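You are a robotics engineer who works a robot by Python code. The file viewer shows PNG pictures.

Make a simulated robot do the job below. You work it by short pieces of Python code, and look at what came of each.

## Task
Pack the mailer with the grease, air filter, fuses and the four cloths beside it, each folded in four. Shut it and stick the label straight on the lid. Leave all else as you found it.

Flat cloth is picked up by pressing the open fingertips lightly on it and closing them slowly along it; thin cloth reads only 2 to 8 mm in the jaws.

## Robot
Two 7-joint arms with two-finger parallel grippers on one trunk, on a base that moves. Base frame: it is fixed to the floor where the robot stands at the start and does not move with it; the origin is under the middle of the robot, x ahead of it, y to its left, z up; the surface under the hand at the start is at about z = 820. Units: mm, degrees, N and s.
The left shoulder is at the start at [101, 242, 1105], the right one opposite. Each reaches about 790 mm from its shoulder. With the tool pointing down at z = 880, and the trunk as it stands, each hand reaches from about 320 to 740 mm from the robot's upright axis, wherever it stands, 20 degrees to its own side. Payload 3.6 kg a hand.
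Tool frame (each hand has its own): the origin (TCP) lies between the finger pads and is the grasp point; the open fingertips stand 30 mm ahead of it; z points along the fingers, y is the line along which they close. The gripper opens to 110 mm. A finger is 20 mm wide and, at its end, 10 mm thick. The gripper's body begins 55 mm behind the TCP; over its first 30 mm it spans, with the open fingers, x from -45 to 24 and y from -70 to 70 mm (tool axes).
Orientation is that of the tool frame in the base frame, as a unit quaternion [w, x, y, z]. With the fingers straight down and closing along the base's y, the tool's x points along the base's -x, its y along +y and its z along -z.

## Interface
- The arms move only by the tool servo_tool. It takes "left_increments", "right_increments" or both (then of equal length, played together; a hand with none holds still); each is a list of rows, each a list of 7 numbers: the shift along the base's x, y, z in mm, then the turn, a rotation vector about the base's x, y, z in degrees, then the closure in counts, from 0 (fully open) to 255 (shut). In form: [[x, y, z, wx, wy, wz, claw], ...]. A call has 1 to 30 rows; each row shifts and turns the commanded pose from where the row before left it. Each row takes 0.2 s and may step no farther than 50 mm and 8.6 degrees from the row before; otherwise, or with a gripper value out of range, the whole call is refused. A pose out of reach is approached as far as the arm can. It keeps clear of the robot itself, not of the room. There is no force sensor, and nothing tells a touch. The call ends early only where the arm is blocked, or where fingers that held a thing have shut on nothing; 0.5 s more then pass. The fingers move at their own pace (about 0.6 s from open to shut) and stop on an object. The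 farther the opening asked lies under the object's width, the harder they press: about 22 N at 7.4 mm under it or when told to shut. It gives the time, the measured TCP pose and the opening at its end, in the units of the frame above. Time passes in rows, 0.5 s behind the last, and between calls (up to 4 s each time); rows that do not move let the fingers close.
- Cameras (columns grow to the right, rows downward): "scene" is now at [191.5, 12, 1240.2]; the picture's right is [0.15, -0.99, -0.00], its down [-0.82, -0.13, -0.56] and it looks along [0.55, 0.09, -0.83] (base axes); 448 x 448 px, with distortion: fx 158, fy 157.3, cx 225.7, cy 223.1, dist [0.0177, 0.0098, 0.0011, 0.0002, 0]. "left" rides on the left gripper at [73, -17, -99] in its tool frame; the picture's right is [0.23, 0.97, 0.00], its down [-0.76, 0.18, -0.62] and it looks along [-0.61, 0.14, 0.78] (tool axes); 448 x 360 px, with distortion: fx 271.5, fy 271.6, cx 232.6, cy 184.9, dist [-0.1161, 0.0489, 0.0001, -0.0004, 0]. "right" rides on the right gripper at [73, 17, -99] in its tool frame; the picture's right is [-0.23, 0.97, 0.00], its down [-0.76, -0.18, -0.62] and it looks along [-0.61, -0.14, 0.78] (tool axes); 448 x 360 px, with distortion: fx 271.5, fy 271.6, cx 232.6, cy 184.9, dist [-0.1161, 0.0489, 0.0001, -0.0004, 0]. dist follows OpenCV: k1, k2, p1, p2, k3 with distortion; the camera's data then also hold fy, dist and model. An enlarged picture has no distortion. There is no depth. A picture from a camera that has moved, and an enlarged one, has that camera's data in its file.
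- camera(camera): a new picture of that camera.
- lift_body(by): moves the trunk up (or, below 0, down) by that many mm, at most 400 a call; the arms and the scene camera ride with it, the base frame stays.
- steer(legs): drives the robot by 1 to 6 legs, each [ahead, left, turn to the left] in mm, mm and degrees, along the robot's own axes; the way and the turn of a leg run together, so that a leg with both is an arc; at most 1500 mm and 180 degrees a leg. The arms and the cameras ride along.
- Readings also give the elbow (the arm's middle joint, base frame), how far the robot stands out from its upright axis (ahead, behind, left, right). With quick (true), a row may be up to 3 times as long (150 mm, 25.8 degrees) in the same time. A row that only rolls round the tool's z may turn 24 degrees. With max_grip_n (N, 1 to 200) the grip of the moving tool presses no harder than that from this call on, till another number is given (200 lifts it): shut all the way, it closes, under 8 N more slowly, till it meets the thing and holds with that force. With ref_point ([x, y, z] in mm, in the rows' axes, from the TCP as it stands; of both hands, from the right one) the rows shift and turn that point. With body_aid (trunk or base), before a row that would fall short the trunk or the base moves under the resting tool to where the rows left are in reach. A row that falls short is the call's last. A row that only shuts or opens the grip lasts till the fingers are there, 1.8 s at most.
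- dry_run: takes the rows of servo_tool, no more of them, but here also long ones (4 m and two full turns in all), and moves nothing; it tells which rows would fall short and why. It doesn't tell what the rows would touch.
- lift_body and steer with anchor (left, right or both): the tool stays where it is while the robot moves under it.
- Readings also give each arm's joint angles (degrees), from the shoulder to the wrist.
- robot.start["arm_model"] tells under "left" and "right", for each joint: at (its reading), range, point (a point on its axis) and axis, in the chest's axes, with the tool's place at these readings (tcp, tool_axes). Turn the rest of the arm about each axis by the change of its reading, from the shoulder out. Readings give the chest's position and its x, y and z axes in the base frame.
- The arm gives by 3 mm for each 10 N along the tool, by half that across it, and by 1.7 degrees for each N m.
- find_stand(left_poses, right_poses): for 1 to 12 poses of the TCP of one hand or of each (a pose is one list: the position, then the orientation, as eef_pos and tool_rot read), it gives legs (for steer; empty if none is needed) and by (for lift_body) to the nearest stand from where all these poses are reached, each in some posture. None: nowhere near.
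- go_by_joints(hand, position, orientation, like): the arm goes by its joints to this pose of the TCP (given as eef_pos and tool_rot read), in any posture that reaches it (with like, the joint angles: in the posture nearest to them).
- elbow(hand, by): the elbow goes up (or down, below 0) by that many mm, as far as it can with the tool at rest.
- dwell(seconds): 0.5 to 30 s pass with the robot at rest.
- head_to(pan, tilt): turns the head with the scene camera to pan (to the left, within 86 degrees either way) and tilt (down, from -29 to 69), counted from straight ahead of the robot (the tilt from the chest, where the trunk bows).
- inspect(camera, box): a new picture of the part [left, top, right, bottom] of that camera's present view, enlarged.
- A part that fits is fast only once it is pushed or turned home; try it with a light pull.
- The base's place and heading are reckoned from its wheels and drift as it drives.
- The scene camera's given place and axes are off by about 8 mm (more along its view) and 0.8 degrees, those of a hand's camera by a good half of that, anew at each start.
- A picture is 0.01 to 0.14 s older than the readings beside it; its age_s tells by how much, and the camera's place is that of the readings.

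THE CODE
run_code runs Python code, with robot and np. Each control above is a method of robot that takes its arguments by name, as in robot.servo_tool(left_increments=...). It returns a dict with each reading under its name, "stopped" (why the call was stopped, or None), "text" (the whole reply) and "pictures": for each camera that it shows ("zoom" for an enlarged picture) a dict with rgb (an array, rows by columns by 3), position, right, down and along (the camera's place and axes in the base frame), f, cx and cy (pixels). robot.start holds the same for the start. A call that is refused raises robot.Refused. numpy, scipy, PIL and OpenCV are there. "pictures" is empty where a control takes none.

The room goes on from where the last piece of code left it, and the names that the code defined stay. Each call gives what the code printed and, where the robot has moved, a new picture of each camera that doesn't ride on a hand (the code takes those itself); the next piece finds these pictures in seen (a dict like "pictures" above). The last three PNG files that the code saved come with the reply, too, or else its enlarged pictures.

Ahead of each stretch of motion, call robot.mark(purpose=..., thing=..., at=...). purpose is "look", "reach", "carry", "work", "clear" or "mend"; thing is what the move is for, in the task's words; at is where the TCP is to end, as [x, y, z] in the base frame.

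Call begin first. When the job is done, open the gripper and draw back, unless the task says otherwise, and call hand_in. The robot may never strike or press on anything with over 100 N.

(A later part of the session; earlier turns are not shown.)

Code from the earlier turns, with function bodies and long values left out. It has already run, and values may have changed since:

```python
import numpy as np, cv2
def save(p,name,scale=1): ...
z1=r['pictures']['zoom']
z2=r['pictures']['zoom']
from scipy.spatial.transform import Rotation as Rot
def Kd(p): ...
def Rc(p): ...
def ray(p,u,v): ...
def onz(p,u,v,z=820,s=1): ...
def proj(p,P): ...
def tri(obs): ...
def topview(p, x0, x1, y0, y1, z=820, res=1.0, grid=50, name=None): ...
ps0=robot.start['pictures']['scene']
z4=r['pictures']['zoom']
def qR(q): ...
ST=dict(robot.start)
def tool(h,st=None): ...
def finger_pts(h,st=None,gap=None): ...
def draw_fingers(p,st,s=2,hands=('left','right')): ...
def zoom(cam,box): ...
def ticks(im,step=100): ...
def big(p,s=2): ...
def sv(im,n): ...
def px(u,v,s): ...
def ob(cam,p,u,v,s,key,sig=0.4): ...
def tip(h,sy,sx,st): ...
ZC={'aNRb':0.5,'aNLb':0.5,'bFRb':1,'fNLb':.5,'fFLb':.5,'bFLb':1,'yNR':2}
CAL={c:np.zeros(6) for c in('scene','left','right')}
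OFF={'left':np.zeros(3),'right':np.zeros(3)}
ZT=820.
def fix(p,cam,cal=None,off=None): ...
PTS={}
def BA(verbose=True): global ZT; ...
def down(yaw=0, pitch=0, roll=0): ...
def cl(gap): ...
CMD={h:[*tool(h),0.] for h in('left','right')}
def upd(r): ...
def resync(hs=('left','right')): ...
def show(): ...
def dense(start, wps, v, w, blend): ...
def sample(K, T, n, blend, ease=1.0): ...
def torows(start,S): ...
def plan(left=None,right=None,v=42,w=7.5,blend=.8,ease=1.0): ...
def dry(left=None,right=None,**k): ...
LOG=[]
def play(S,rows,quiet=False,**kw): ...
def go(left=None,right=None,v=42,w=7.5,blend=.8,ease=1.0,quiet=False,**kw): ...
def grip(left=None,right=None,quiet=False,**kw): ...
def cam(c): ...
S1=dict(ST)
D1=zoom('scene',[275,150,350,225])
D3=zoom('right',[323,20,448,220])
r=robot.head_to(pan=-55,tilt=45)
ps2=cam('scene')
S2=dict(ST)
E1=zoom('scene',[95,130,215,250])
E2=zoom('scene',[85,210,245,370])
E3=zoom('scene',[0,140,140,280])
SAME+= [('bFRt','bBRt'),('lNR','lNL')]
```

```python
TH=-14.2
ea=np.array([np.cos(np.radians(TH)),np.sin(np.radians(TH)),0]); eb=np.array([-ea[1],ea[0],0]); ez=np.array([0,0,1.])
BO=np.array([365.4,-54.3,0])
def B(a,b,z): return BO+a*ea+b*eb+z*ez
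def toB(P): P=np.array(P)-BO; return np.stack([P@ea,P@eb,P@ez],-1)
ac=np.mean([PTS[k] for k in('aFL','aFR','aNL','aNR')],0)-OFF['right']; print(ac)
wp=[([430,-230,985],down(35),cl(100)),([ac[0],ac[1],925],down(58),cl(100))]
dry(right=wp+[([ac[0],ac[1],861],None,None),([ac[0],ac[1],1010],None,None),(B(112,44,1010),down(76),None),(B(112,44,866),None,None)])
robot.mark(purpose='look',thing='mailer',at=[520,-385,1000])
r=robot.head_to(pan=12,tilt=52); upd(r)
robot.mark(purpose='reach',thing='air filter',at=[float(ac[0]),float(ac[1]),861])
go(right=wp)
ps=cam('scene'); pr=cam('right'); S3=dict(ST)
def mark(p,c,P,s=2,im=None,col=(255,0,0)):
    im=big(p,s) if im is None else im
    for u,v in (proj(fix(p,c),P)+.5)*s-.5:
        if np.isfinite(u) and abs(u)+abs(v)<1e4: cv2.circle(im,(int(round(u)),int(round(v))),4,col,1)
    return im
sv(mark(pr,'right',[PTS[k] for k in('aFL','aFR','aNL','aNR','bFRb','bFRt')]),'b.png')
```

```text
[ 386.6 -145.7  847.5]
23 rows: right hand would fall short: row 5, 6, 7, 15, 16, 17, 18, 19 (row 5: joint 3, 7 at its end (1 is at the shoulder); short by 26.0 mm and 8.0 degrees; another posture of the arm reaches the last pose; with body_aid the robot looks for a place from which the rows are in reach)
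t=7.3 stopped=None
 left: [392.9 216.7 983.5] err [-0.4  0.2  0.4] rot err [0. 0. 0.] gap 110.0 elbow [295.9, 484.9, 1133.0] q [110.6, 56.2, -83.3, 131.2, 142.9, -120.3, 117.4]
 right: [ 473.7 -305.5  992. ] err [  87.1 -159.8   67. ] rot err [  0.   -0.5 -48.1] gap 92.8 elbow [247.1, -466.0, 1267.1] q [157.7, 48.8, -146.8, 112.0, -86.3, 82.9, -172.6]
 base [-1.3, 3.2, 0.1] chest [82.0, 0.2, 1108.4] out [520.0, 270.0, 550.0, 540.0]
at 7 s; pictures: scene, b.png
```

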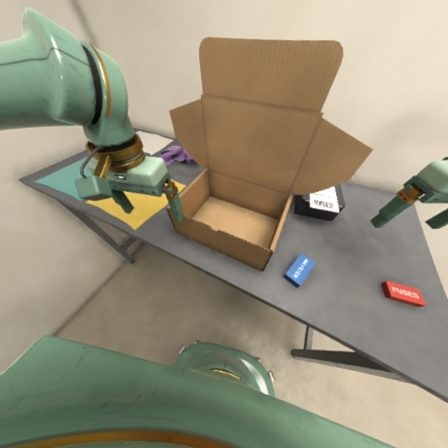

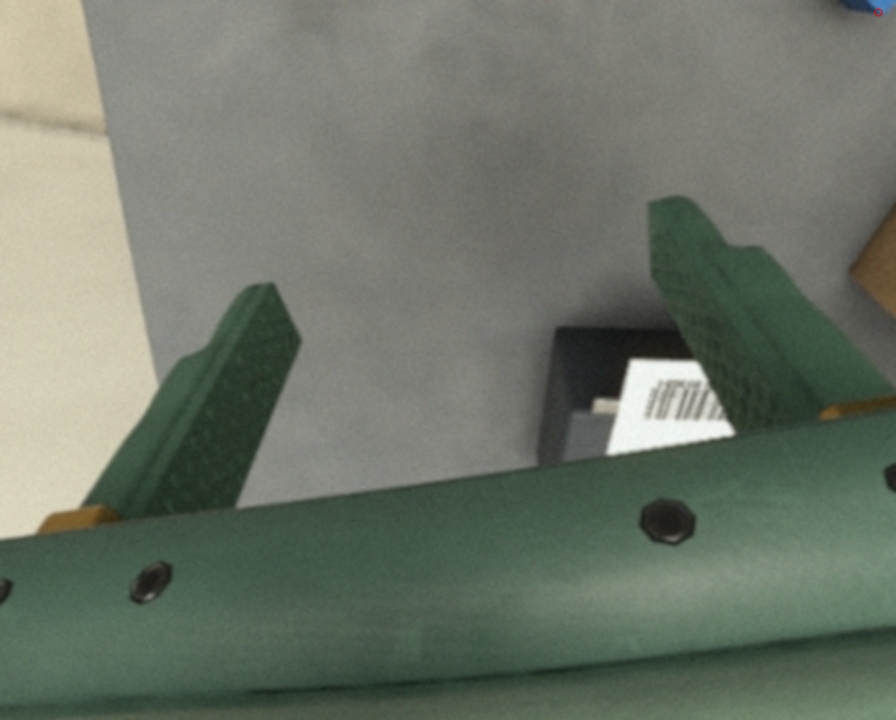

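```python
print(LOG[-1]['text'])
resync(('right',)); CMD['right'][2]=cl(ST['right_finger_gap'])
AM=robot.start['arm_model']
def chest(st=None):
    st=st or ST
    return np.array(st['chest position'],float),np.array(st['chest axes'],float).T
print(chest())
def _rot(a,t):
    K=np.array([[0,-a[2],a[1]],[a[2],0,-a[0]],[-a[1],a[0],0]]); return np.eye(3)+np.sin(t)*K+(1-np.cos(t))*K@K
def fk(h,q,ch=None):
    m=AM[h]; cp,cR=ch or chest()
    R=cR.copy(); t=cp.copy(); pts=[];axs=[]
    for i in range(7):
        a=np.array(m['axis'][i]);a=a/np.linalg.norm(a);p=np.array(m['point'][i])
        pts.append(R@p+t);axs.append(R@a)
        Ri=_rot(a,np.radians(q[i]-m['at'][i])); t=t+R@(p-Ri@p); R=R@Ri
    return R@np.array(m['tcp'])+t,R@np.array(m['tool_axes']).T,np.array(pts),np.array(axs)
for h in('left','right'):
    P,R,pts,axs=fk(h,ST[h+'_joint angles']); print(P,tool(h)[0],np.degrees((Rot.from_matrix(R)*tool(h)[1].inv()).magnitude()),pts[3],ST[h+'_elbow'])
```

```text
t: 7.3
left_eef_pos: [392.9, 216.7, 983.5]
left_tool_rot: [-0.002, -0.003, 1.0, 0.004]
left_finger_gap: 110.0
left_joint angles: [110.6, 56.2, -83.3, 131.2, 142.9, -120.3, 117.4]
left_elbow: [295.9, 484.9, 1133.0]
right_eef_pos: [473.7, -305.5, 992.0]
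right_tool_rot: [0.004, -0.086, 0.996, -0.002]
right_finger_gap: 92.8
right_joint angles: [157.7, 48.8, -146.8, 112.0, -86.3, 82.9, -172.6]
right_elbow: [247.1, -466.0, 1267.1]
right hand out of reach, approached as far as the arm can: row 5 (row 5: joint 3, 7 at its end (1 is at the shoulder); short by 26.0 mm and 8.0 degrees)
right joints allow a turn about the tool's z of: [340.0, 0.0]
trunk travel left (down, up): [-223.0, 541.0]
robot x, y, heading: [-1.3, 3.2, 0.1]
stands out: [520.0, 270.0, 550.0, 540.0]
chest position: [82.0, 0.2, 1108.4]
chest axes: [[0.9739, -0.0001, -0.2269], [0.0, 1.0, -0.0001], [0.2269, 0.0001, 0.9739]]
head pan, tilt: [12.0, 52.0]
(array([  82. ,    0.2, 1108.4]), array([[ 1. ,  0. ,  0.2],
       [-0. ,  1. ,  0. ],
       [-0.2, -0. ,  1. ]]))
[392.6 216.7 984. ] [392.9 216.7 983.5] 0.06505360530696151 [ 296.3  485.  1133.4] [295.9, 484.9, 1133.0]
[ 473.4 -305.5  992.8] [ 473.7 -305.5  992. ] 0.031681973774785654 [ 246.7 -465.8 1267.5] [247.1, -466.0, 1267.1]
at 7 s; pictures: none, as the robot has not moved
```

```python
def jac(h,q,ch=None):
    P,R,pts,axs=fk(h,q,ch); J=np.vstack([np.cross(axs,P-pts).T,axs.T*200]); return P,R,J,pts
def ik(h,q,Pt,Rt,ch=None,it=25):
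    q=np.array(q,float); lo,hi=np.array(AM[h]['range']).T
    for _ in range(it):
        P,R,J,pts=jac(h,q,ch); e=np.r_[Pt-P,(Rt*Rot.from_matrix(R).inv()).as_rotvec()*200]
        if np.linalg.norm(e)<.2: break
        if np.linalg.norm(e)>30: e=e*30/np.linalg.norm(e)
        free=np.ones(7,bool)
        for _2 in range(3):
            Jf=J*free; dq=np.degrees(Jf.T@np.linalg.solve(Jf@Jf.T+25*np.eye(6),e))
            bad=((q+dq<lo)|(q+dq>hi))&free
            if not bad.any(): break
            free&=~bad
        q=np.clip(q+dq,lo,hi)
    P,R,J,pts=jac(h,q,ch)
    return q,np.linalg.norm(np.r_[Pt-P,(Rt*Rot.from_matrix(R).inv()).as_rotvec()*200]),pts
def sim(left=None,right=None,every=4,**k):
    S,rows=plan(left,right,**k)
    for h in S:
        q=ST[h+'_joint angles']
        for i,s in enumerate(S[h]):
            q,e,pts=ik(h,q,s[0],s[1])
            if i%every==every-1 or i==len(S[h])-1 or e>3: print(h[0],i,s[0].round(0),'q',q.round(0),'elb',pts[3].round(0),'err',round(e,1))
def check(S,rows):
    n=len(next(iter(rows.values())))
    if n>30:
        idx=np.unique(np.linspace(0,n-1,30).round().astype(int)); rows={h:torows(CMD[h],[S[h][i] for i in idx]) for h in S}
    t=robot.dry_run(**{h+'_increments':rows[h] for h in rows})['text']
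    if 'fall short' in t or 'every row is in reach' not in t: raise RuntimeError(t)
def go(left=None,right=None,v=42,w=7.5,blend=.8,ease=1.0,quiet=False,force=False,**kw):
    S,rows=plan(left,right,v,w,blend,ease)
    if not force: check(S,rows)
    r=play(S,rows,quiet=quiet,**kw)
    if 'out of reach' in r['text']:
        print([l for l in r['text'].split('\n') if 'reach' in l]); raise RuntimeError('fell short')
    return r
wp=[([400,-175,975],down(-20),cl(62)),([ac[0],ac[1],915],down(-32),cl(62))]
rest=[([ac[0],ac[1],861],None,None),([ac[0],ac[1],1005],None,None),(B(120,76,1005),down(TH),None),(B(120,76,866),None,None)]
sim(right=wp+rest); dry(right=wp+rest)
```

```text
r 3 [ 412. -195.  977.] q [ 154.   39. -136.  127.  -83.   74. -120.] elb [ 279. -422. 1288.] err 0.0
r 7 [ 387. -146.  886.] q [ 140.   27. -137.  131.  -95.   58.  -77.] elb [ 343. -366. 1259.] err 0.0
r 11 [ 417. -109. 1005.] q [ 151.   25. -126.  119.  -76.   75. -102.] elb [ 311. -354. 1308.] err 0.1
r 15 [500. -10. 965.] q [ 136.    6. -123.   90.  -75.   77. -121.] elb [ 372. -247. 1260.] err 0.0
r 18 [500. -10. 866.] q [ 126.    3. -128.   90.  -81.   65. -112.] elb [ 397. -234. 1207.] err 0.0
19 rows: every row is in reach
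at 7 s; pictures: scene
```

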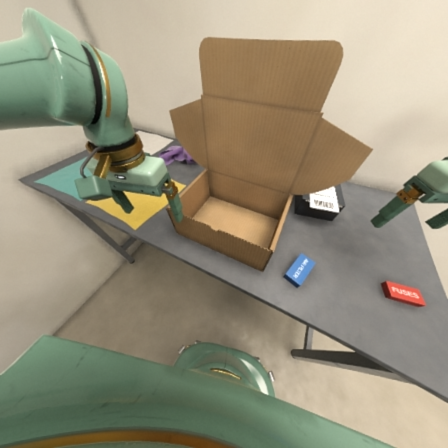

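```python
robot.mark(purpose='reach',thing='air filter',at=[float(ac[0]),float(ac[1]),861])
go(right=wp)
pr=cam('right'); S3=dict(ST)
sv(mark(pr,'right',[PTS[k] for k in('aFL','aFR','aNL','aNR','bFRb','bFRt')]),'b.png')
```

```text
t=9.3 stopped=None
 left: [393.1 216.6 983.4] err [-0.2  0.1  0.3] rot err [-0.   0.1  0. ] gap 110.0 elbow [296.0, 484.9, 1134.0] q [110.4, 56.2, -83.3, 131.2, 142.7, -120.2, 117.3]
 right: [ 386.  -145.4  914.8] err [-0.6  0.3 -0.2] rot err [ 0.1  0.2 -0. ] gap 61.8 elbow [342.2, -410.1, 1214.1] q [130.6, 37.1, -119.8, 131.3, -103.2, 79.0, -83.9]
 base [-1.3, 3.2, 0.1] chest [81.9, -0.0, 1109.2] out [450.0, 270.0, 550.0, 480.0]
at 9 s; pictures: scene, b.png
```

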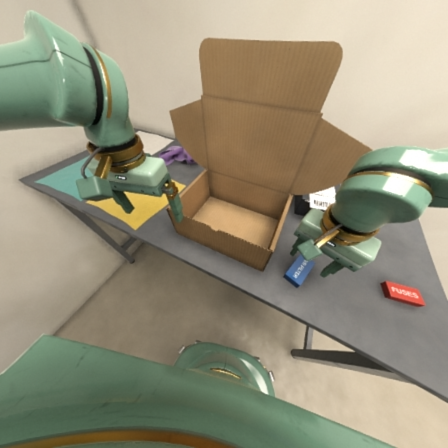

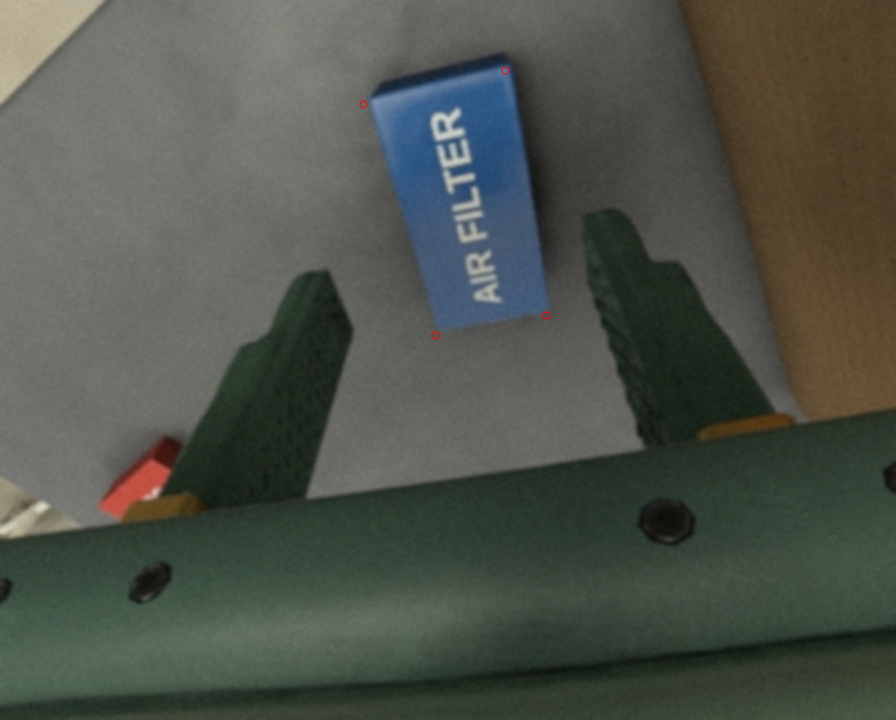

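```python
for k,(u,v) in dict(aNR=(370,98),aNL=(510,65),aFR=(440,331),aFL=(550,312),aNRb=(381,82),aNLb=(505,53)).items(): ob('right',pr,u,v,2,k,1.)
BA(False); print(ZT,OFF,CAL)
ac=np.mean([PTS[k] for k in('aFL','aFR','aNL','aNR')],0)-OFF['right']; print(ac)
go(right=[([ac[0],ac[1],861],None,None)],v=30,quiet=True)
grip(right=255)
robot.mark(purpose='carry',thing='air filter',at=B(120,76,865).tolist())
go(right=[([ac[0],ac[1],1000],None,None),(B(60,10,1010),down(-20),None),(B(110,76,1000),down(TH),None)])
pr=cam('right'); S4=dict(ST); sv(big(pr),'b.png')
```

```text
820.0266056801235 {'left': array([-0.4, -0.2,  3.2]), 'right': array([ 1.9,  1.7, -2.1])} {'scene': array([ 8.4,  8.6, 11.2,  0.4,  0.2,  0.3]), 'left': array([-0.3, -0.6, -5.2,  0.1,  0.4, -0.1]), 'right': array([ 1.7,  1.7, 14.5, -0.1,  0.2,  0.8])}
[ 387.9 -145.3  843.7]
t=11.3 stopped=None
 left: [393.1 216.7 983.3] err [-0.2  0.2  0.2] rot err [-0.   0.1  0. ] gap 110.0 elbow [296.0, 484.9, 1134.0] q [110.3, 56.2, -83.3, 131.2, 142.7, -120.2, 117.3]
 right: [ 387.6 -145.1  860.8] err [-0.3  0.2 -0.2] rot err [ 0.   0.1 -0. ] gap 39.0 elbow [359.0, -402.1, 1183.1] q [123.2, 35.2, -123.8, 130.0, -111.5, 74.2, -78.6]
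 base [-1.3, 3.2, 0.1] chest [81.9, 0.1, 1109.2] out [450.0, 270.0, 550.0, 480.0]
t=13.5 stopped=None
 left: [393.3 216.3 983.1] err [ 0.  -0.2  0. ] rot err [-0.   0.1  0. ] gap 110.0 elbow [297.0, 484.9, 1133.1] q [110.4, 56.2, -83.3, 131.2, 142.6, -120.2, 117.3]
 right: [490.7  -7.2 999.8] err [ 0.   0.4 -0.2] rot err [ 0.3  0.3 -0.2] gap 39.0 elbow [380.1, -270.0, 1243.8] q [131.3, 10.2, -110.2, 90.8, -88.2, 91.2, -120.6]
 base [-1.3, 3.2, 0.1] chest [82.1, -0.0, 1109.0] out [550.0, 270.0, 550.0, 340.0]
at 14 s; pictures: scene, b.png
```

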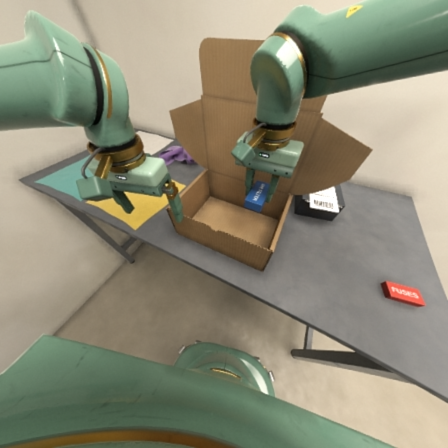

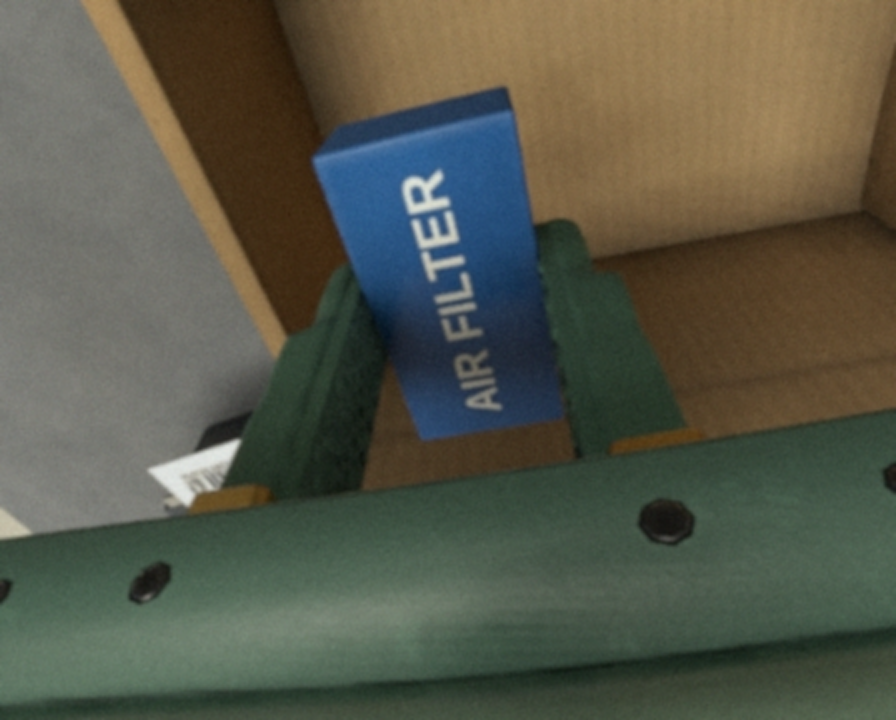

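```python
f=fix(pr,'right')
for uv in [(120,0),(288,338),(82,0),(275,358)]: print(toB(onz(f,*uv,934,2)-OFF['right']))
for uv in [(863,211),(600,258),(275,0),(500,0),(890,0)]: print(toB(onz(f,*uv,824,2)-OFF['right']))
# housing width from the scene picture
ps=cam('scene'); Z=zoom('scene',[225,120,315,210]); im=big(Z)
P,R=tool('right')
pts=P+OFF['right']+R.apply([[24,60,-55],[24,-60,-55],[24,70,-55],[24,-70,-55],[24,60,-85],[24,-60,-85],[73,17,-99],[-45,60,-85],[-45,-60,-85]])
sv(mark(Z,'scene',pts,im=im),'a.png')
```

```text
[ 33.2   7.7 936.1]
[137.1   7.8 936.1]
[ 31.   -1.5 936.1]
[144.1  -0.5 936.1]
[189.5 271.2 826.1]
[189.1 132.1 826.1]
[ 39.3  10.8 826.1]
[ 61.1 102.2 826.1]
[ 94.4 262.1 826.1]
at 14 s; pictures: a.png
```

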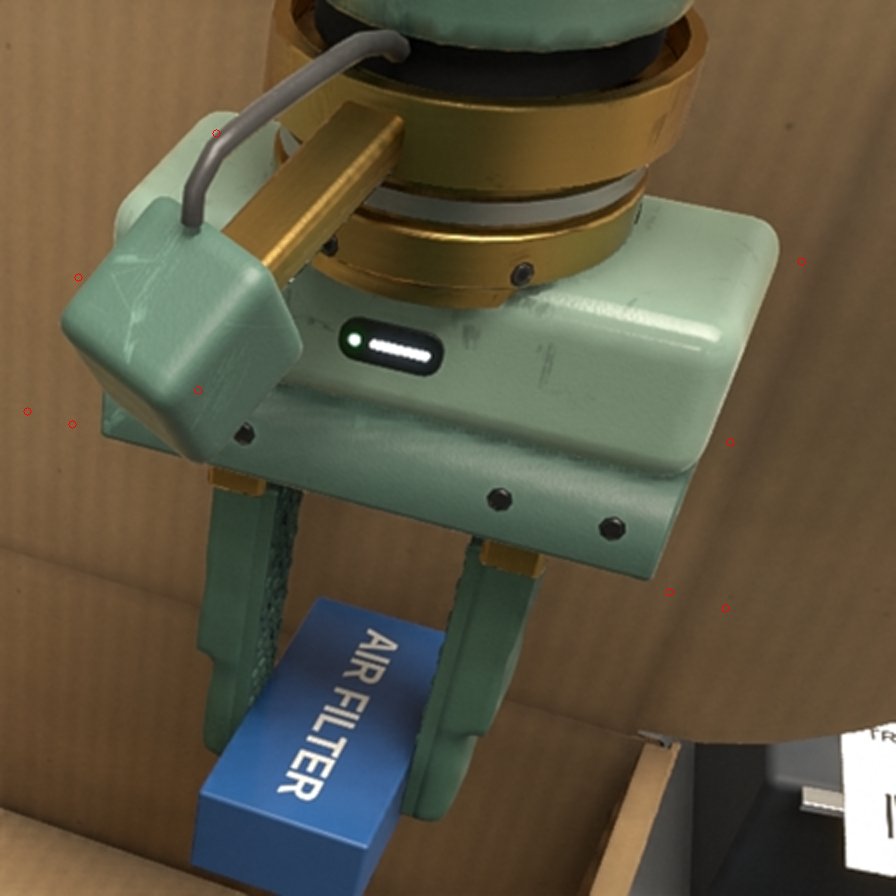

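```python
robot.mark(purpose='carry',thing='air filter',at=B(124,70,864.5).tolist())
go(right=[(B(124,70,940),None,None),(B(124,70,880),None,None),(B(124,70,864.5),None,None,15)],v=35)
robot.mark(purpose='clear',thing='air filter',at=B(100,70,995).tolist())
grip(right=cl(54),quiet=True)
fc=(PTS['fNL']+PTS['fFR'])/2-OFF['right']; d=PTS['fFR']-PTS['fFL']; fy=np.degrees(np.arctan2(d[1],d[0]))+90; print(fc,fy)
wp=[(B(124,70,900),None,None),(B(70,62,985),None,None)]
go(right=wp)
pr=cam('right'); sv(big(pr),'b.png')
wp=[(B(40,-40,990),down(-8),cl(70)),([fc[0],fc[1],910],down(fy),cl(80)),([fc[0],fc[1],858],None,None)]
sim(right=wp); dry(right=wp)
```

```text
t=15.1 stopped=None
 left: [393.1 216.5 983.2] err [-0.2  0.   0.1] rot err [0. 0. 0.] gap 110.0 elbow [295.9, 485.1, 1133.0] q [110.3, 56.2, -83.3, 131.2, 142.6, -120.2, 117.3]
 right: [502.3 -17.1 864.8] err [-0.5 -0.2  0.3] rot err [ 0.2  0.1 -0.1] gap 39.0 elbow [406.0, -266.0, 1170.0] q [117.6, 9.2, -118.0, 91.1, -96.0, 76.4, -112.4]
 base [-1.3, 3.2, 0.1] chest [81.8, 0.1, 1109.1] out [560.0, 270.0, 550.0, 330.0]
[ 383.3 -368.1  839.9] -4.063683348910558
t=17.5 stopped=None
 left: [393.4 216.6 982.8] err [ 0.1  0.1 -0.3] rot err [-0.   0.1  0. ] gap 110.0 elbow [295.9, 485.1, 1133.0] q [110.3, 56.2, -83.3, 131.2, 142.7, -120.2, 117.3]
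 right: [448.3 -11.4 985.6] err [-0.2 -0.   0.6] rot err [ 0.2 -0.   0.2] gap 54.0 elbow [376.9, -284.1, 1246.9] q [132.0, 12.8, -109.4, 102.5, -89.4, 86.9, -110.4]
 base [-1.3, 3.2, 0.1] chest [82.2, 0.2, 1108.9] out [510.0, 270.0, 550.0, 340.0]
r 3 [ 393. -131.  981.] q [ 138.   36. -114.  127.  -93.   86. -115.] elb [ 328. -402. 1249.] err 0.0
r 7 [ 387. -288.  934.] q [ 146.   66. -134.  134. -108.   91. -141.] elb [ 223. -517. 1190.] err 0.0
r 11 [ 383. -368.  858.] q [ 144.   80. -147.  128. -120.   87. -155.] elb [ 171. -546. 1134.] err 0.0
12 rows: every row is in reach
at 18 s; pictures: scene, b.png
```

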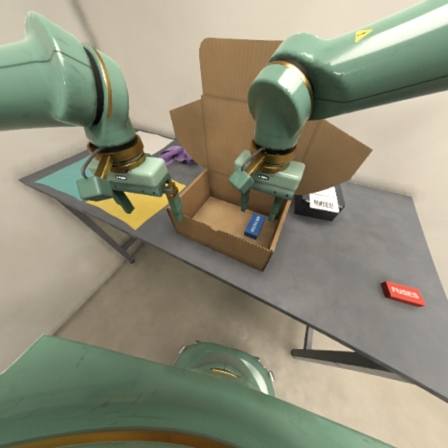

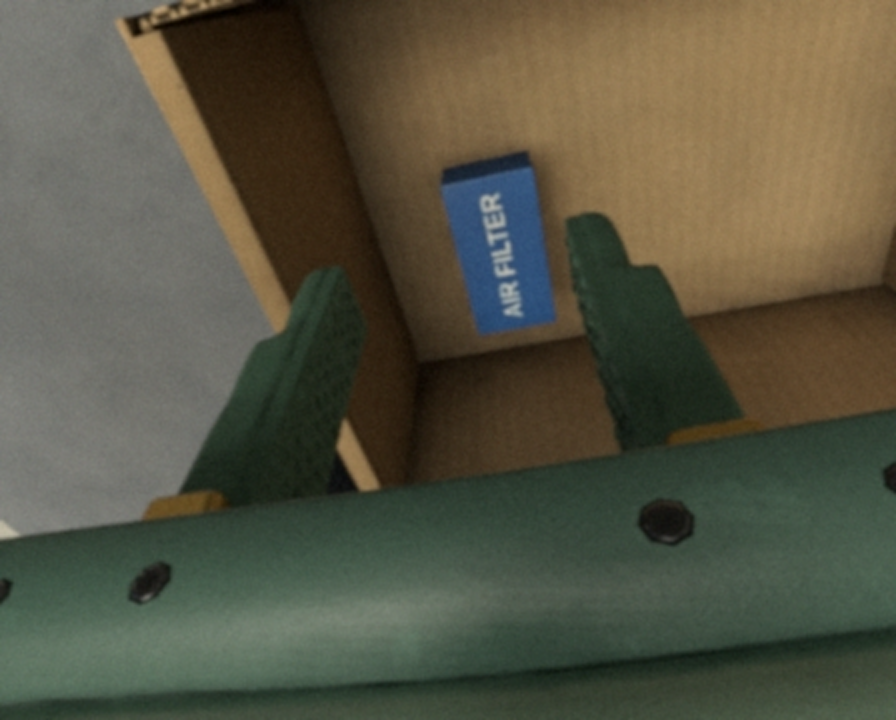

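```python
robot.mark(purpose='reach',thing='fuses',at=[float(fc[0]),float(fc[1]),858])
go(right=wp[:2])
pr=cam('right'); sv(mark(pr,'right',[PTS[k] for k in('fFL','fFR','fNL','fNLb')]),'b.png')
```

```text
t=20.3 stopped=None
 left: [393.3 216.4 983. ] err [ 0.  -0.1 -0.1] rot err [-0.   0.1  0. ] gap 110.0 elbow [297.0, 485.0, 1133.0] q [110.5, 56.2, -83.3, 131.2, 142.8, -120.2, 117.4]
 right: [ 382.2 -368.4  909.8] err [-1.1 -0.3 -0.2] rot err [ 0.2  0.3 -0.3] gap 80.0 elbow [156.8, -550.0, 1120.9] q [135.9, 84.0, -125.3, 129.5, -121.4, 103.9, -163.8]
 base [-1.3, 3.2, 0.1] chest [82.1, -0.1, 1108.4] out [450.0, 270.0, 550.0, 620.0]
at 20 s; pictures: scene, b.png
```

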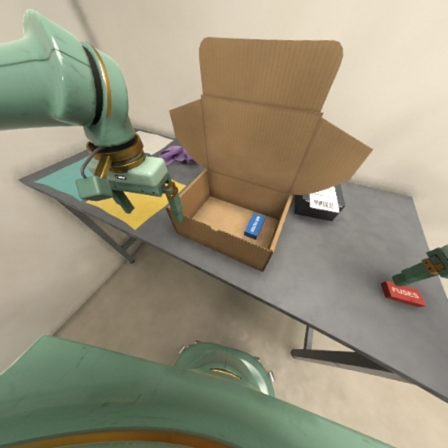

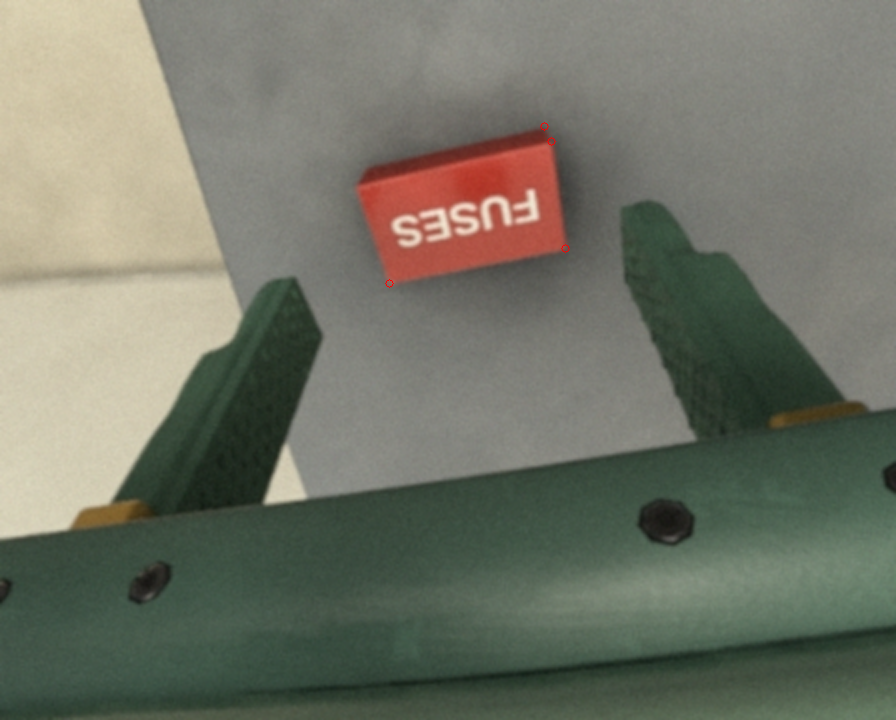

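```python
for k,(u,v) in dict(fFR=(391,284),fFL=(567,249),fNL=(551,143),fNLb=(544,128)).items(): ob('right',pr,u,v,2,k,1.)
go(right=[([fc[0],fc[1],859],None,None)],v=30,quiet=True)
grip(right=255)
robot.mark(purpose='carry',thing='fuses',at=B(60,69,862.5).tolist())
go(right=[([fc[0],fc[1]+10,930],None,None),(B(50,-60,1000),down(-12),None),(B(60,69,1000),down(TH),None),(B(60,69,900),None,None)],quiet=True)
pr=cam('right'); sv(big(pr),'b.png'); show()
```

```text
t=22.4 stopped=None
 left: [393.2 216.4 983.1] err [-0.1 -0.1  0. ] rot err [-0.   0.1  0. ] gap 110.0 elbow [297.0, 485.0, 1133.0] q [110.5, 56.2, -83.3, 131.2, 142.8, -120.2, 117.4]
 right: [ 382.1 -368.5  858.8] err [-1.2 -0.4 -0.2] rot err [ 0.2 -0.  -0.2] gap 58.9 elbow [164.0, -549.1, 1113.0] q [127.7, 83.0, -127.8, 128.7, -123.7, 92.8, -158.2]
 base [-1.3, 3.2, 0.1] chest [82.0, -0.1, 1108.4] out [450.0, 270.0, 550.0, 620.0]
t=25.7 stopped=None
 left: [393.3 216.5 983.1] err [0. 0. 0.] rot err [0. 0. 0.] gap 110.0 elbow [297.0, 485.0, 1133.0] q [110.5, 56.2, -83.3, 131.2, 142.8, -120.2, 117.4]
 right: [440.3  -2.1 900. ] err [-0.2  0.   0. ] rot err [ 0.3  0.2 -0.1] gap 58.9 elbow [407.0, -283.1, 1156.0] q [114.0, 12.7, -104.3, 104.2, -108.9, 90.4, -103.4]
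 base [-1.3, 3.2, 0.1] chest [82.0, 0.1, 1108.4] out [500.0, 270.0, 550.0, 340.0]
at 26 s; pictures: scene, b.png
```

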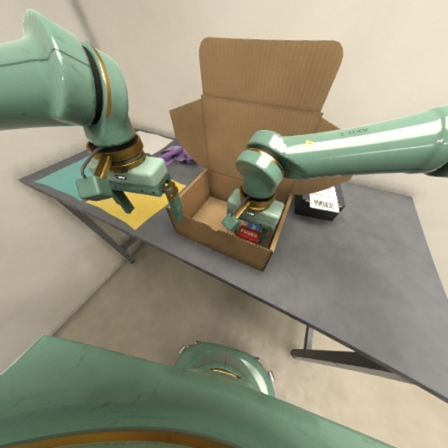

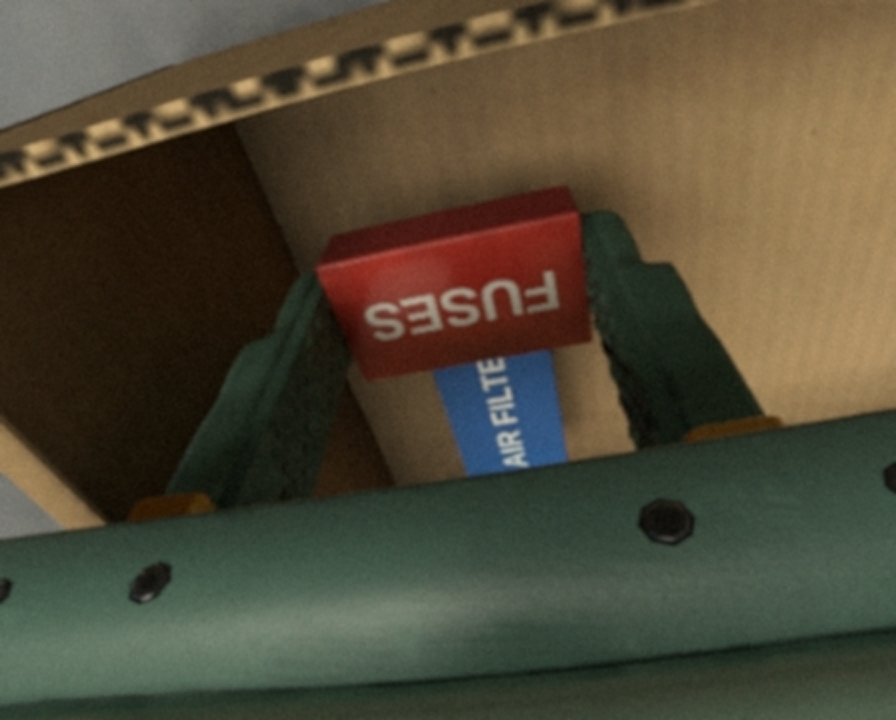

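```python
go(right=[(B(60,69,862.5),None,None)],v=20,quiet=True); show()
robot.mark(purpose='clear',thing='fuses',at=B(55,110,1010).tolist())
grip(right=cl(70),quiet=True)
go(right=[(B(60,69,920),None,None),(B(55,110,1010),None,cl(60))])
pr=cam('right'); sv(big(pr),'b.png')
def U(u,v,z=0): return u*ea+v*eb+z*ez
def toU(P): P=np.array(P); return np.stack([P@ea,P@eb,P@ez],-1)
f=fix(z2,'scene')
for n,(u,v) in dict(tNL=(52,472),tNR=(263,549),yNL=(286,555),yNR=(525,673),yFR=(748,458),wFR=(675,242),wFL=(510,206),t0=(0,478),t1=(485,190),e1=(200,565),e2=(896,848)).items(): print(n,toU(onz(f,u,v,821,2)))
for n,(u,v) in dict(w1=(160,803),w2=(250,690),w3=(340,590),legL=(318,636)).items(): print(n,toU(onz(fix(ps0,'scene'),u,v,0,2.5)))
print(toU(BO),toU(PTS['bFLt']))
```

```text
t=26.7 stopped=None
 left: [393.3 216.6 983. ] err [ 0.   0.1 -0.1] rot err [-0.   0.1  0. ] gap 110.0 elbow [297.0, 485.0, 1133.0] q [110.5, 56.2, -83.3, 131.2, 142.8, -120.2, 117.4]
 right: [439.9  -2.4 862.6] err [-0.6 -0.3  0.1] rot err [ 0.1  0.2 -0.2] gap 58.9 elbow [411.1, -279.1, 1134.2] q [110.1, 12.0, -106.9, 103.5, -112.0, 87.1, -101.2]
 base [-1.3, 3.2, 0.1] chest [82.1, 0.2, 1108.4] out [500.0, 270.0, 550.0, 340.0]
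t=28.9 stopped=None
 left: [393.3 216.5 983. ] err [ 0.   0.  -0.1] rot err [-0.   0.1  0. ] gap 110.0 elbow [297.0, 485.0, 1133.0] q [110.5, 56.2, -83.3, 131.2, 142.8, -120.2, 117.4]
 right: [ 444.9   38.9 1010. ] err [-0.8  0.1  0. ] rot err [-0.2  0.3 -0.3] gap 58.9 elbow [391.8, -244.8, 1219.9] q [125.6, 5.8, -97.7, 93.3, -98.9, 101.2, -112.1]
 base [-1.3, 3.2, 0.1] chest [82.1, 0.2, 1108.4] out [500.0, 270.0, 550.0, 310.0]
tNL [322.6 956.3 821. ]
tNR [331.  711.7 821. ]
yNL [333.6 689.7 821. ]
yNR [320.7 441.3 821. ]
yFR [572.7 425.8 821. ]
wFR [862.5 714.6 821. ]
wFL [856.6 955.1 821. ]
t0 [300.4 988.5 821. ]
t1 [ 878.  1015.8  821. ]
e1 [300.  740.7 821. ]
e2 [309.9 151.3 821. ]
w1 [-168.4 1028.8    0. ]
w2 [ 123.6 1056.5    0. ]
w3 [ 500.4 1051.1    0. ]
legL [336. 997.   0.]
[367.6  37.    0. ] [368.3 317.6 932.8]
at 29 s; pictures: scene, b.png
```

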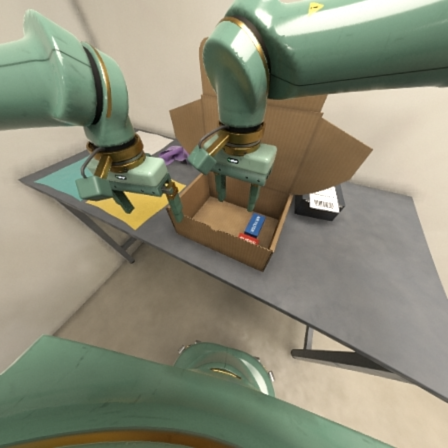

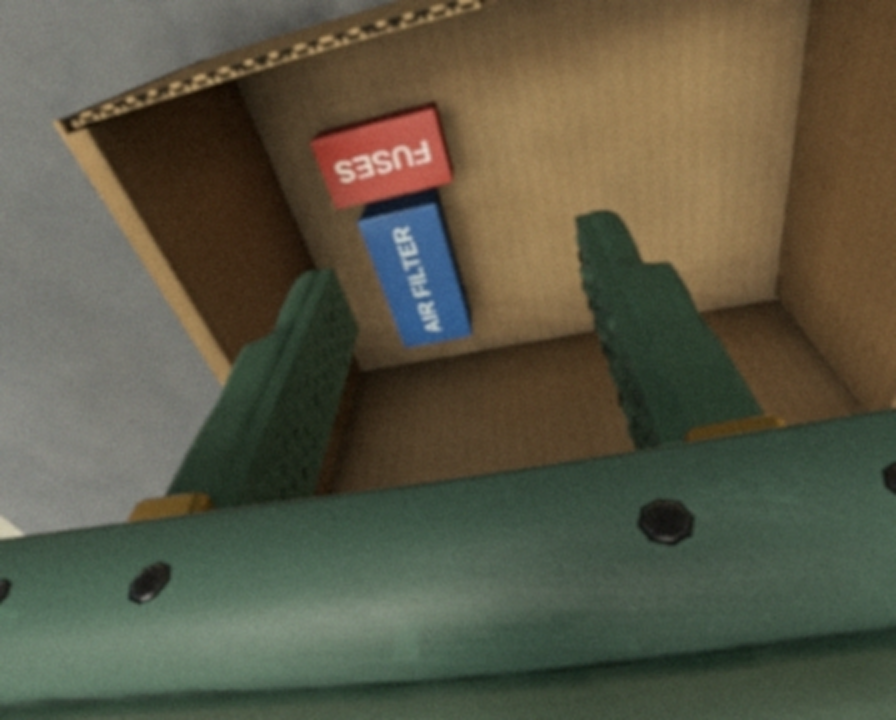

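```python
def q4(R): x=R.as_quat(); return [float(x[3]),float(x[0]),float(x[1]),float(x[2])]
def reach(h,P,R,via=True):
    P0,R0_=CMD[h][0],CMD[h][1]; P=np.array(P,float)
    wps=[([P[0],P[1],max(P[2],960)],R,None),(P,R,None)] if via else [(P,R,None)]
    S,rows=plan(**{h:wps}); n=len(rows[h])
    if n>30:
        idx=np.unique(np.linspace(0,n-1,30).round().astype(int)); rows={h:torows(CMD[h],[S[h][i] for i in idx])}
    t=robot.dry_run(**{h+'_increments':rows[h]})['text']
    return 'ok' if 'every row' in t else t[:170]
for h,P,y in [('right',(330,40,850),0),('right',(300,40,850),0),('right',(330,40,850),-90),('right',(570,30,850),0),('right',(570,30,850),-90),('right',(400,200,850),-90),('right',(400,270,850),-90),('right',(350,270,850),-90),('right',(450,200,850),0)]:
    print(h,P,y,reach(h,P,down(y)))
for h,P,y in [('left',(330,260,850),0),('left',(300,260,850),0),('left',(330,260,850),-90),('left',(570,260,850),0),('left',(660,300,850),0),('left',(690,300,850),0),('left',(640,420,850),0),('left',(570,200,850),-90),('left',(450,380,850),0)]:
    print(h,P,y,reach(h,P,down(y)))
```

```text
right (330, 40, 850) 0 ok
right (300, 40, 850) 0 right hand would fall short: row 5, 6, 7, 8 (row 5: the arm would meet the robot's body; short by 13.0 mm and 1.0 degrees; the last pose is in reach with the trunk moved 
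right (330, 40, 850) -90 ok
right (570, 30, 850) 0 ok
right (570, 30, 850) -90 ok
right (400, 200, 850) -90 right hand would fall short: row 6, 7, 8, 9, 10, 11, 13 (row 6: the arm would meet the other arm; short by 8.0 mm and 3.0 degrees; no clear posture reaches the last pose 
right (400, 270, 850) -90 right hand would fall short: row 5, 6, 7, 8, 9, 10, 11, 13, 14 (row 5: the arm would meet the other arm; short by 19.0 mm and 6.0 degrees; no clear posture reaches the la
right (350, 270, 850) -90 right hand would fall short: row 5, 6, 7, 8, 9, 10, 11, 13, 14 (row 5: the arm would meet the other arm; short by 25.0 mm and 8.0 degrees; no clear posture reaches the la
right (450, 200, 850) 0 right hand would fall short: row 4, 5, 6, 7, 8 (row 4: the arm would meet the other arm; short by 38.0 mm and 3.0 degrees; no clear posture reaches the last pose from her
left (330, 260, 850) 0 left hand would fall short: row 3, 4 (row 3: joint 4 at its end (1 is at the shoulder); short by 12.0 mm and 0.0 degrees; the last pose is in reach with the trunk moved b
left (300, 260, 850) 0 left hand would fall short: row 3, 4, 5 (row 3: joint 4 at its end (1 is at the shoulder); short by 23.0 mm and 0.0 degrees; the last pose is in reach with the trunk move
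left (330, 260, 850) -90 left hand would fall short: row 12, 13, 14 (row 12: joint 4 at its end (1 is at the shoulder); short by 5.0 mm and 4.0 degrees; the last pose is in reach with the trunk m
left (570, 260, 850) 0 ok
left (660, 300, 850) 0 ok
left (690, 300, 850) 0 ok
left (640, 420, 850) 0 ok
left (570, 200, 850) -90 ok
left (450, 380, 850) 0 ok
at 29 s; pictures: scene
```

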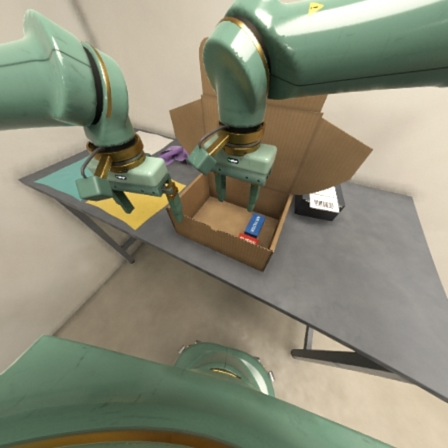

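```python
robot.mark(purpose='reach',thing='cloths',at=U(430,460,1010).tolist())
r=robot.steer(legs=[[39,416,-14.3]]); upd(r); resync(); show(); print(r['text'])
print(toU([*ST['robot x, y, heading'][:2],0]))
ps=cam('scene'); sv(big(ps,2.5),'a.png'); pl=cam('left'); pr=cam('right'); sv(np.hstack([big(pl),big(pr)]),'b.png'); S5=dict(ST)
```

```text
t=32.0 stopped=None
 left: [525.6 523.6 982.9] err [0. 0. 0.] rot err [0. 0. 0.] gap 110.0 elbow [498.9, 806.9, 1133.0] q [110.5, 56.2, -83.3, 131.2, 142.8, -120.2, 117.4]
 right: [ 531.3  338.7 1010.1] err [0. 0. 0.] rot err [0. 0. 0.] gap 58.9 elbow [409.1, 76.9, 1220.9] q [125.6, 5.8, -97.7, 93.3, -98.9, 101.2, -112.2]
 base [89.8, 415.1, -14.3] chest [170.1, 391.8, 1108.5] out [510.0, 270.0, 550.0, 310.0]
t: 32.0
left_eef_pos: [525.6, 523.6, 982.9]
left_tool_rot: [-0.002, 0.123, 0.992, 0.004]
left_finger_gap: 110.0
left_joint angles: [110.5, 56.2, -83.3, 131.2, 142.8, -120.2, 117.4]
left_elbow: [498.9, 806.9, 1133.0]
right_eef_pos: [531.3, 338.7, 1010.1]
right_tool_rot: [-0.002, 0.25, 0.968, -0.001]
right_finger_gap: 58.9
right_joint angles: [125.6, 5.8, -97.7, 93.3, -98.9, 101.2, -112.2]
right_elbow: [409.1, 76.9, 1220.9]
trunk travel left (down, up): [-222.0, 541.0]
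robot x, y, heading: [89.8, 415.1, -14.3]
stands out: [510.0, 270.0, 550.0, 310.0]
chest position: [170.1, 391.8, 1108.5]
chest axes: [[0.9429, -0.2437, -0.2271], [0.2502, 0.9682, -0.0004], [0.22, -0.0565, 0.9739]]
head pan, tilt: [12.0, 52.0]
[-14.8 424.4   0. ]
at 32 s; pictures: scene, a.png, b.png
```

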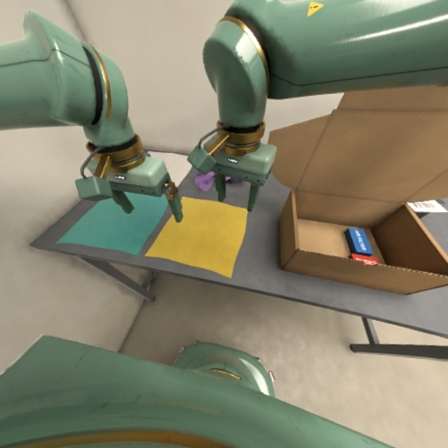

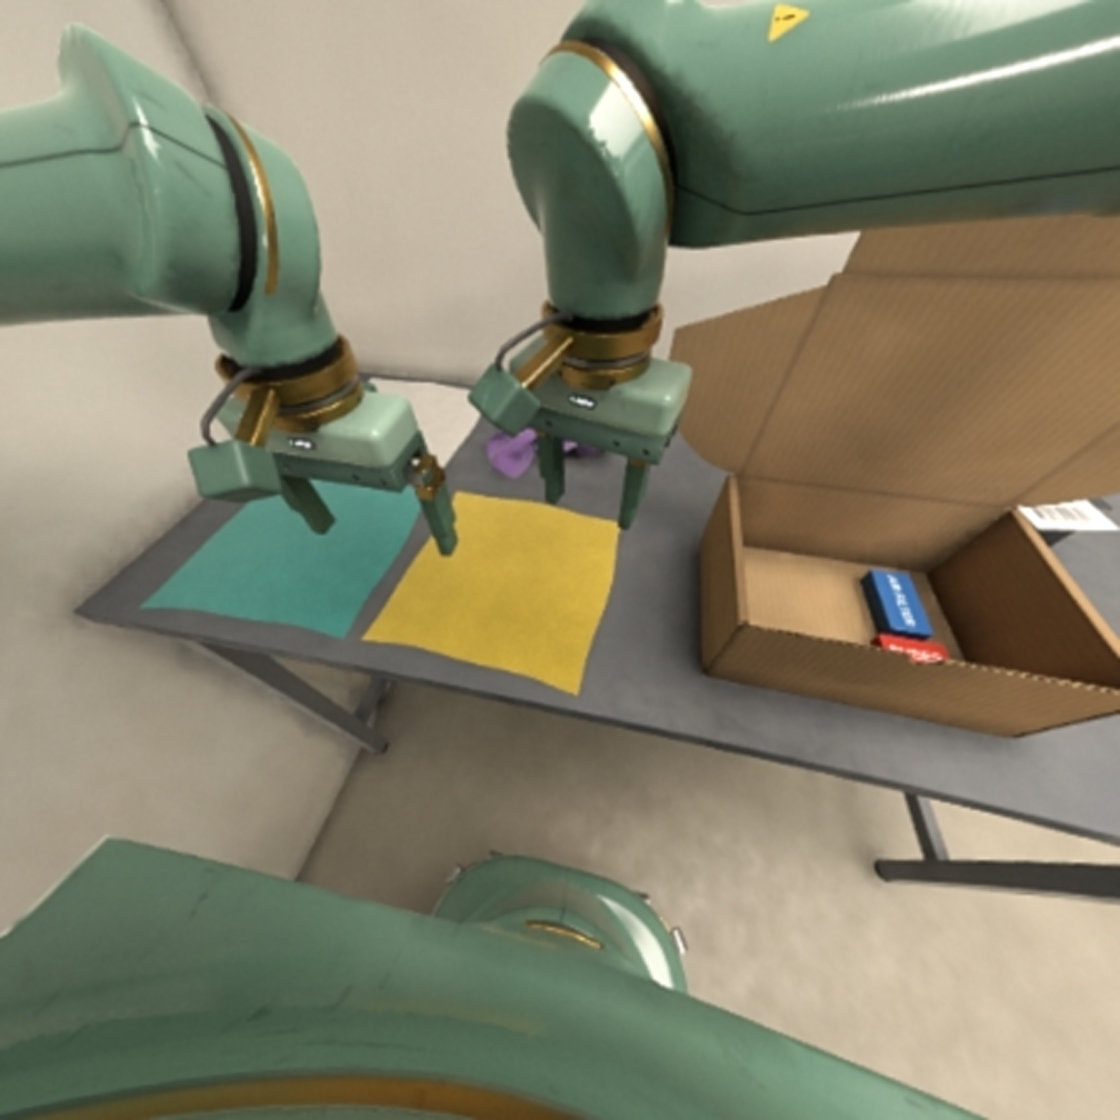

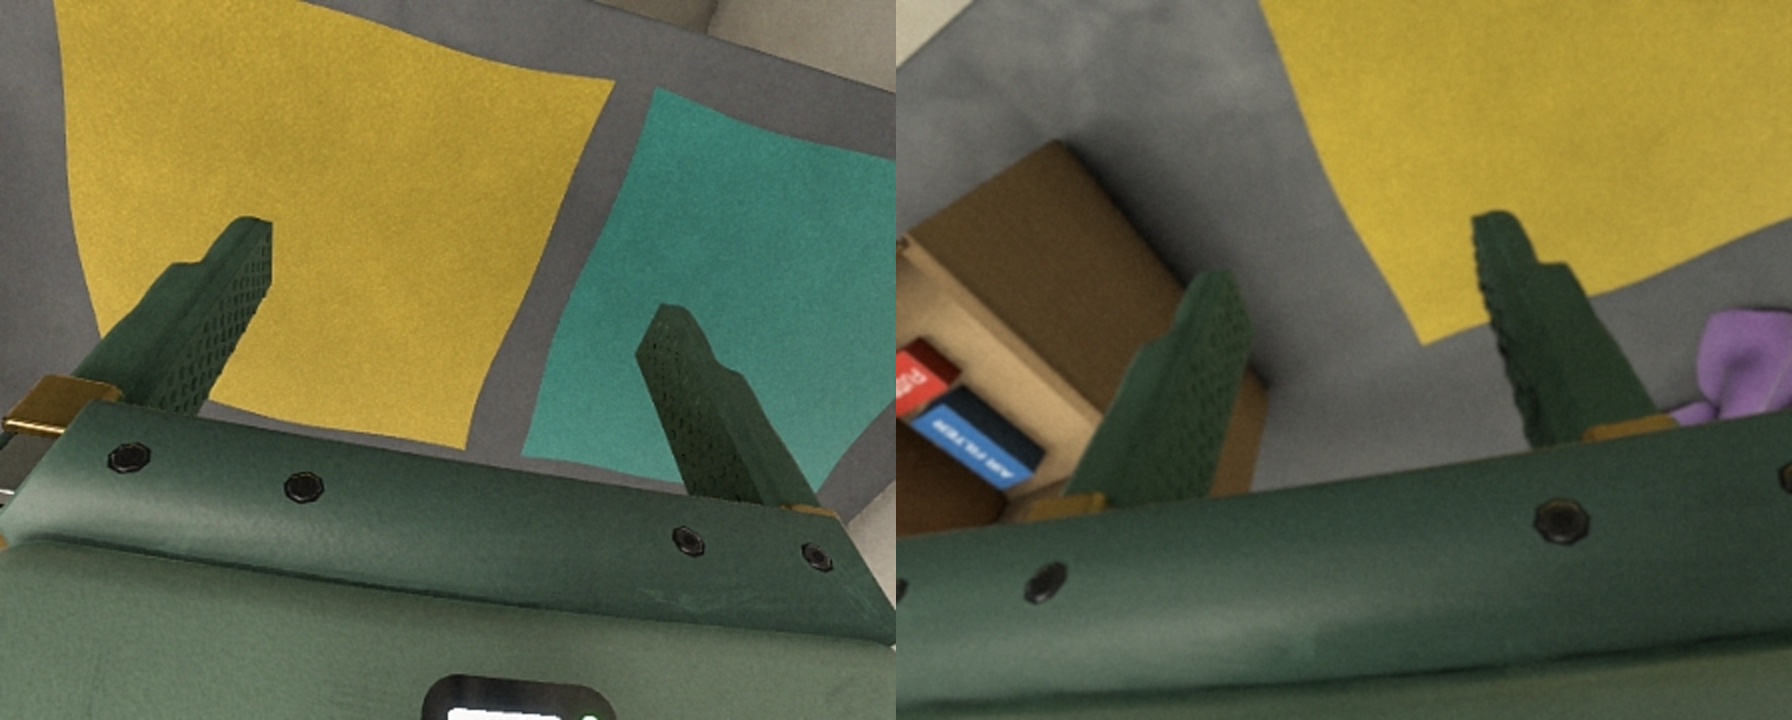

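```python
F1=zoom('scene',[180,135,310,265]); F2=zoom('scene',[110,160,270,320]); F3=zoom('scene',[265,160,445,340]); F4=zoom('scene',[20,130,190,300])
sv(np.hstack([big(F1),big(F2)]),'a.png'); sv(np.hstack([big(F3),big(F4)]),'b.png')
```

```text
at 32 s; pictures: a.png, b.png
```

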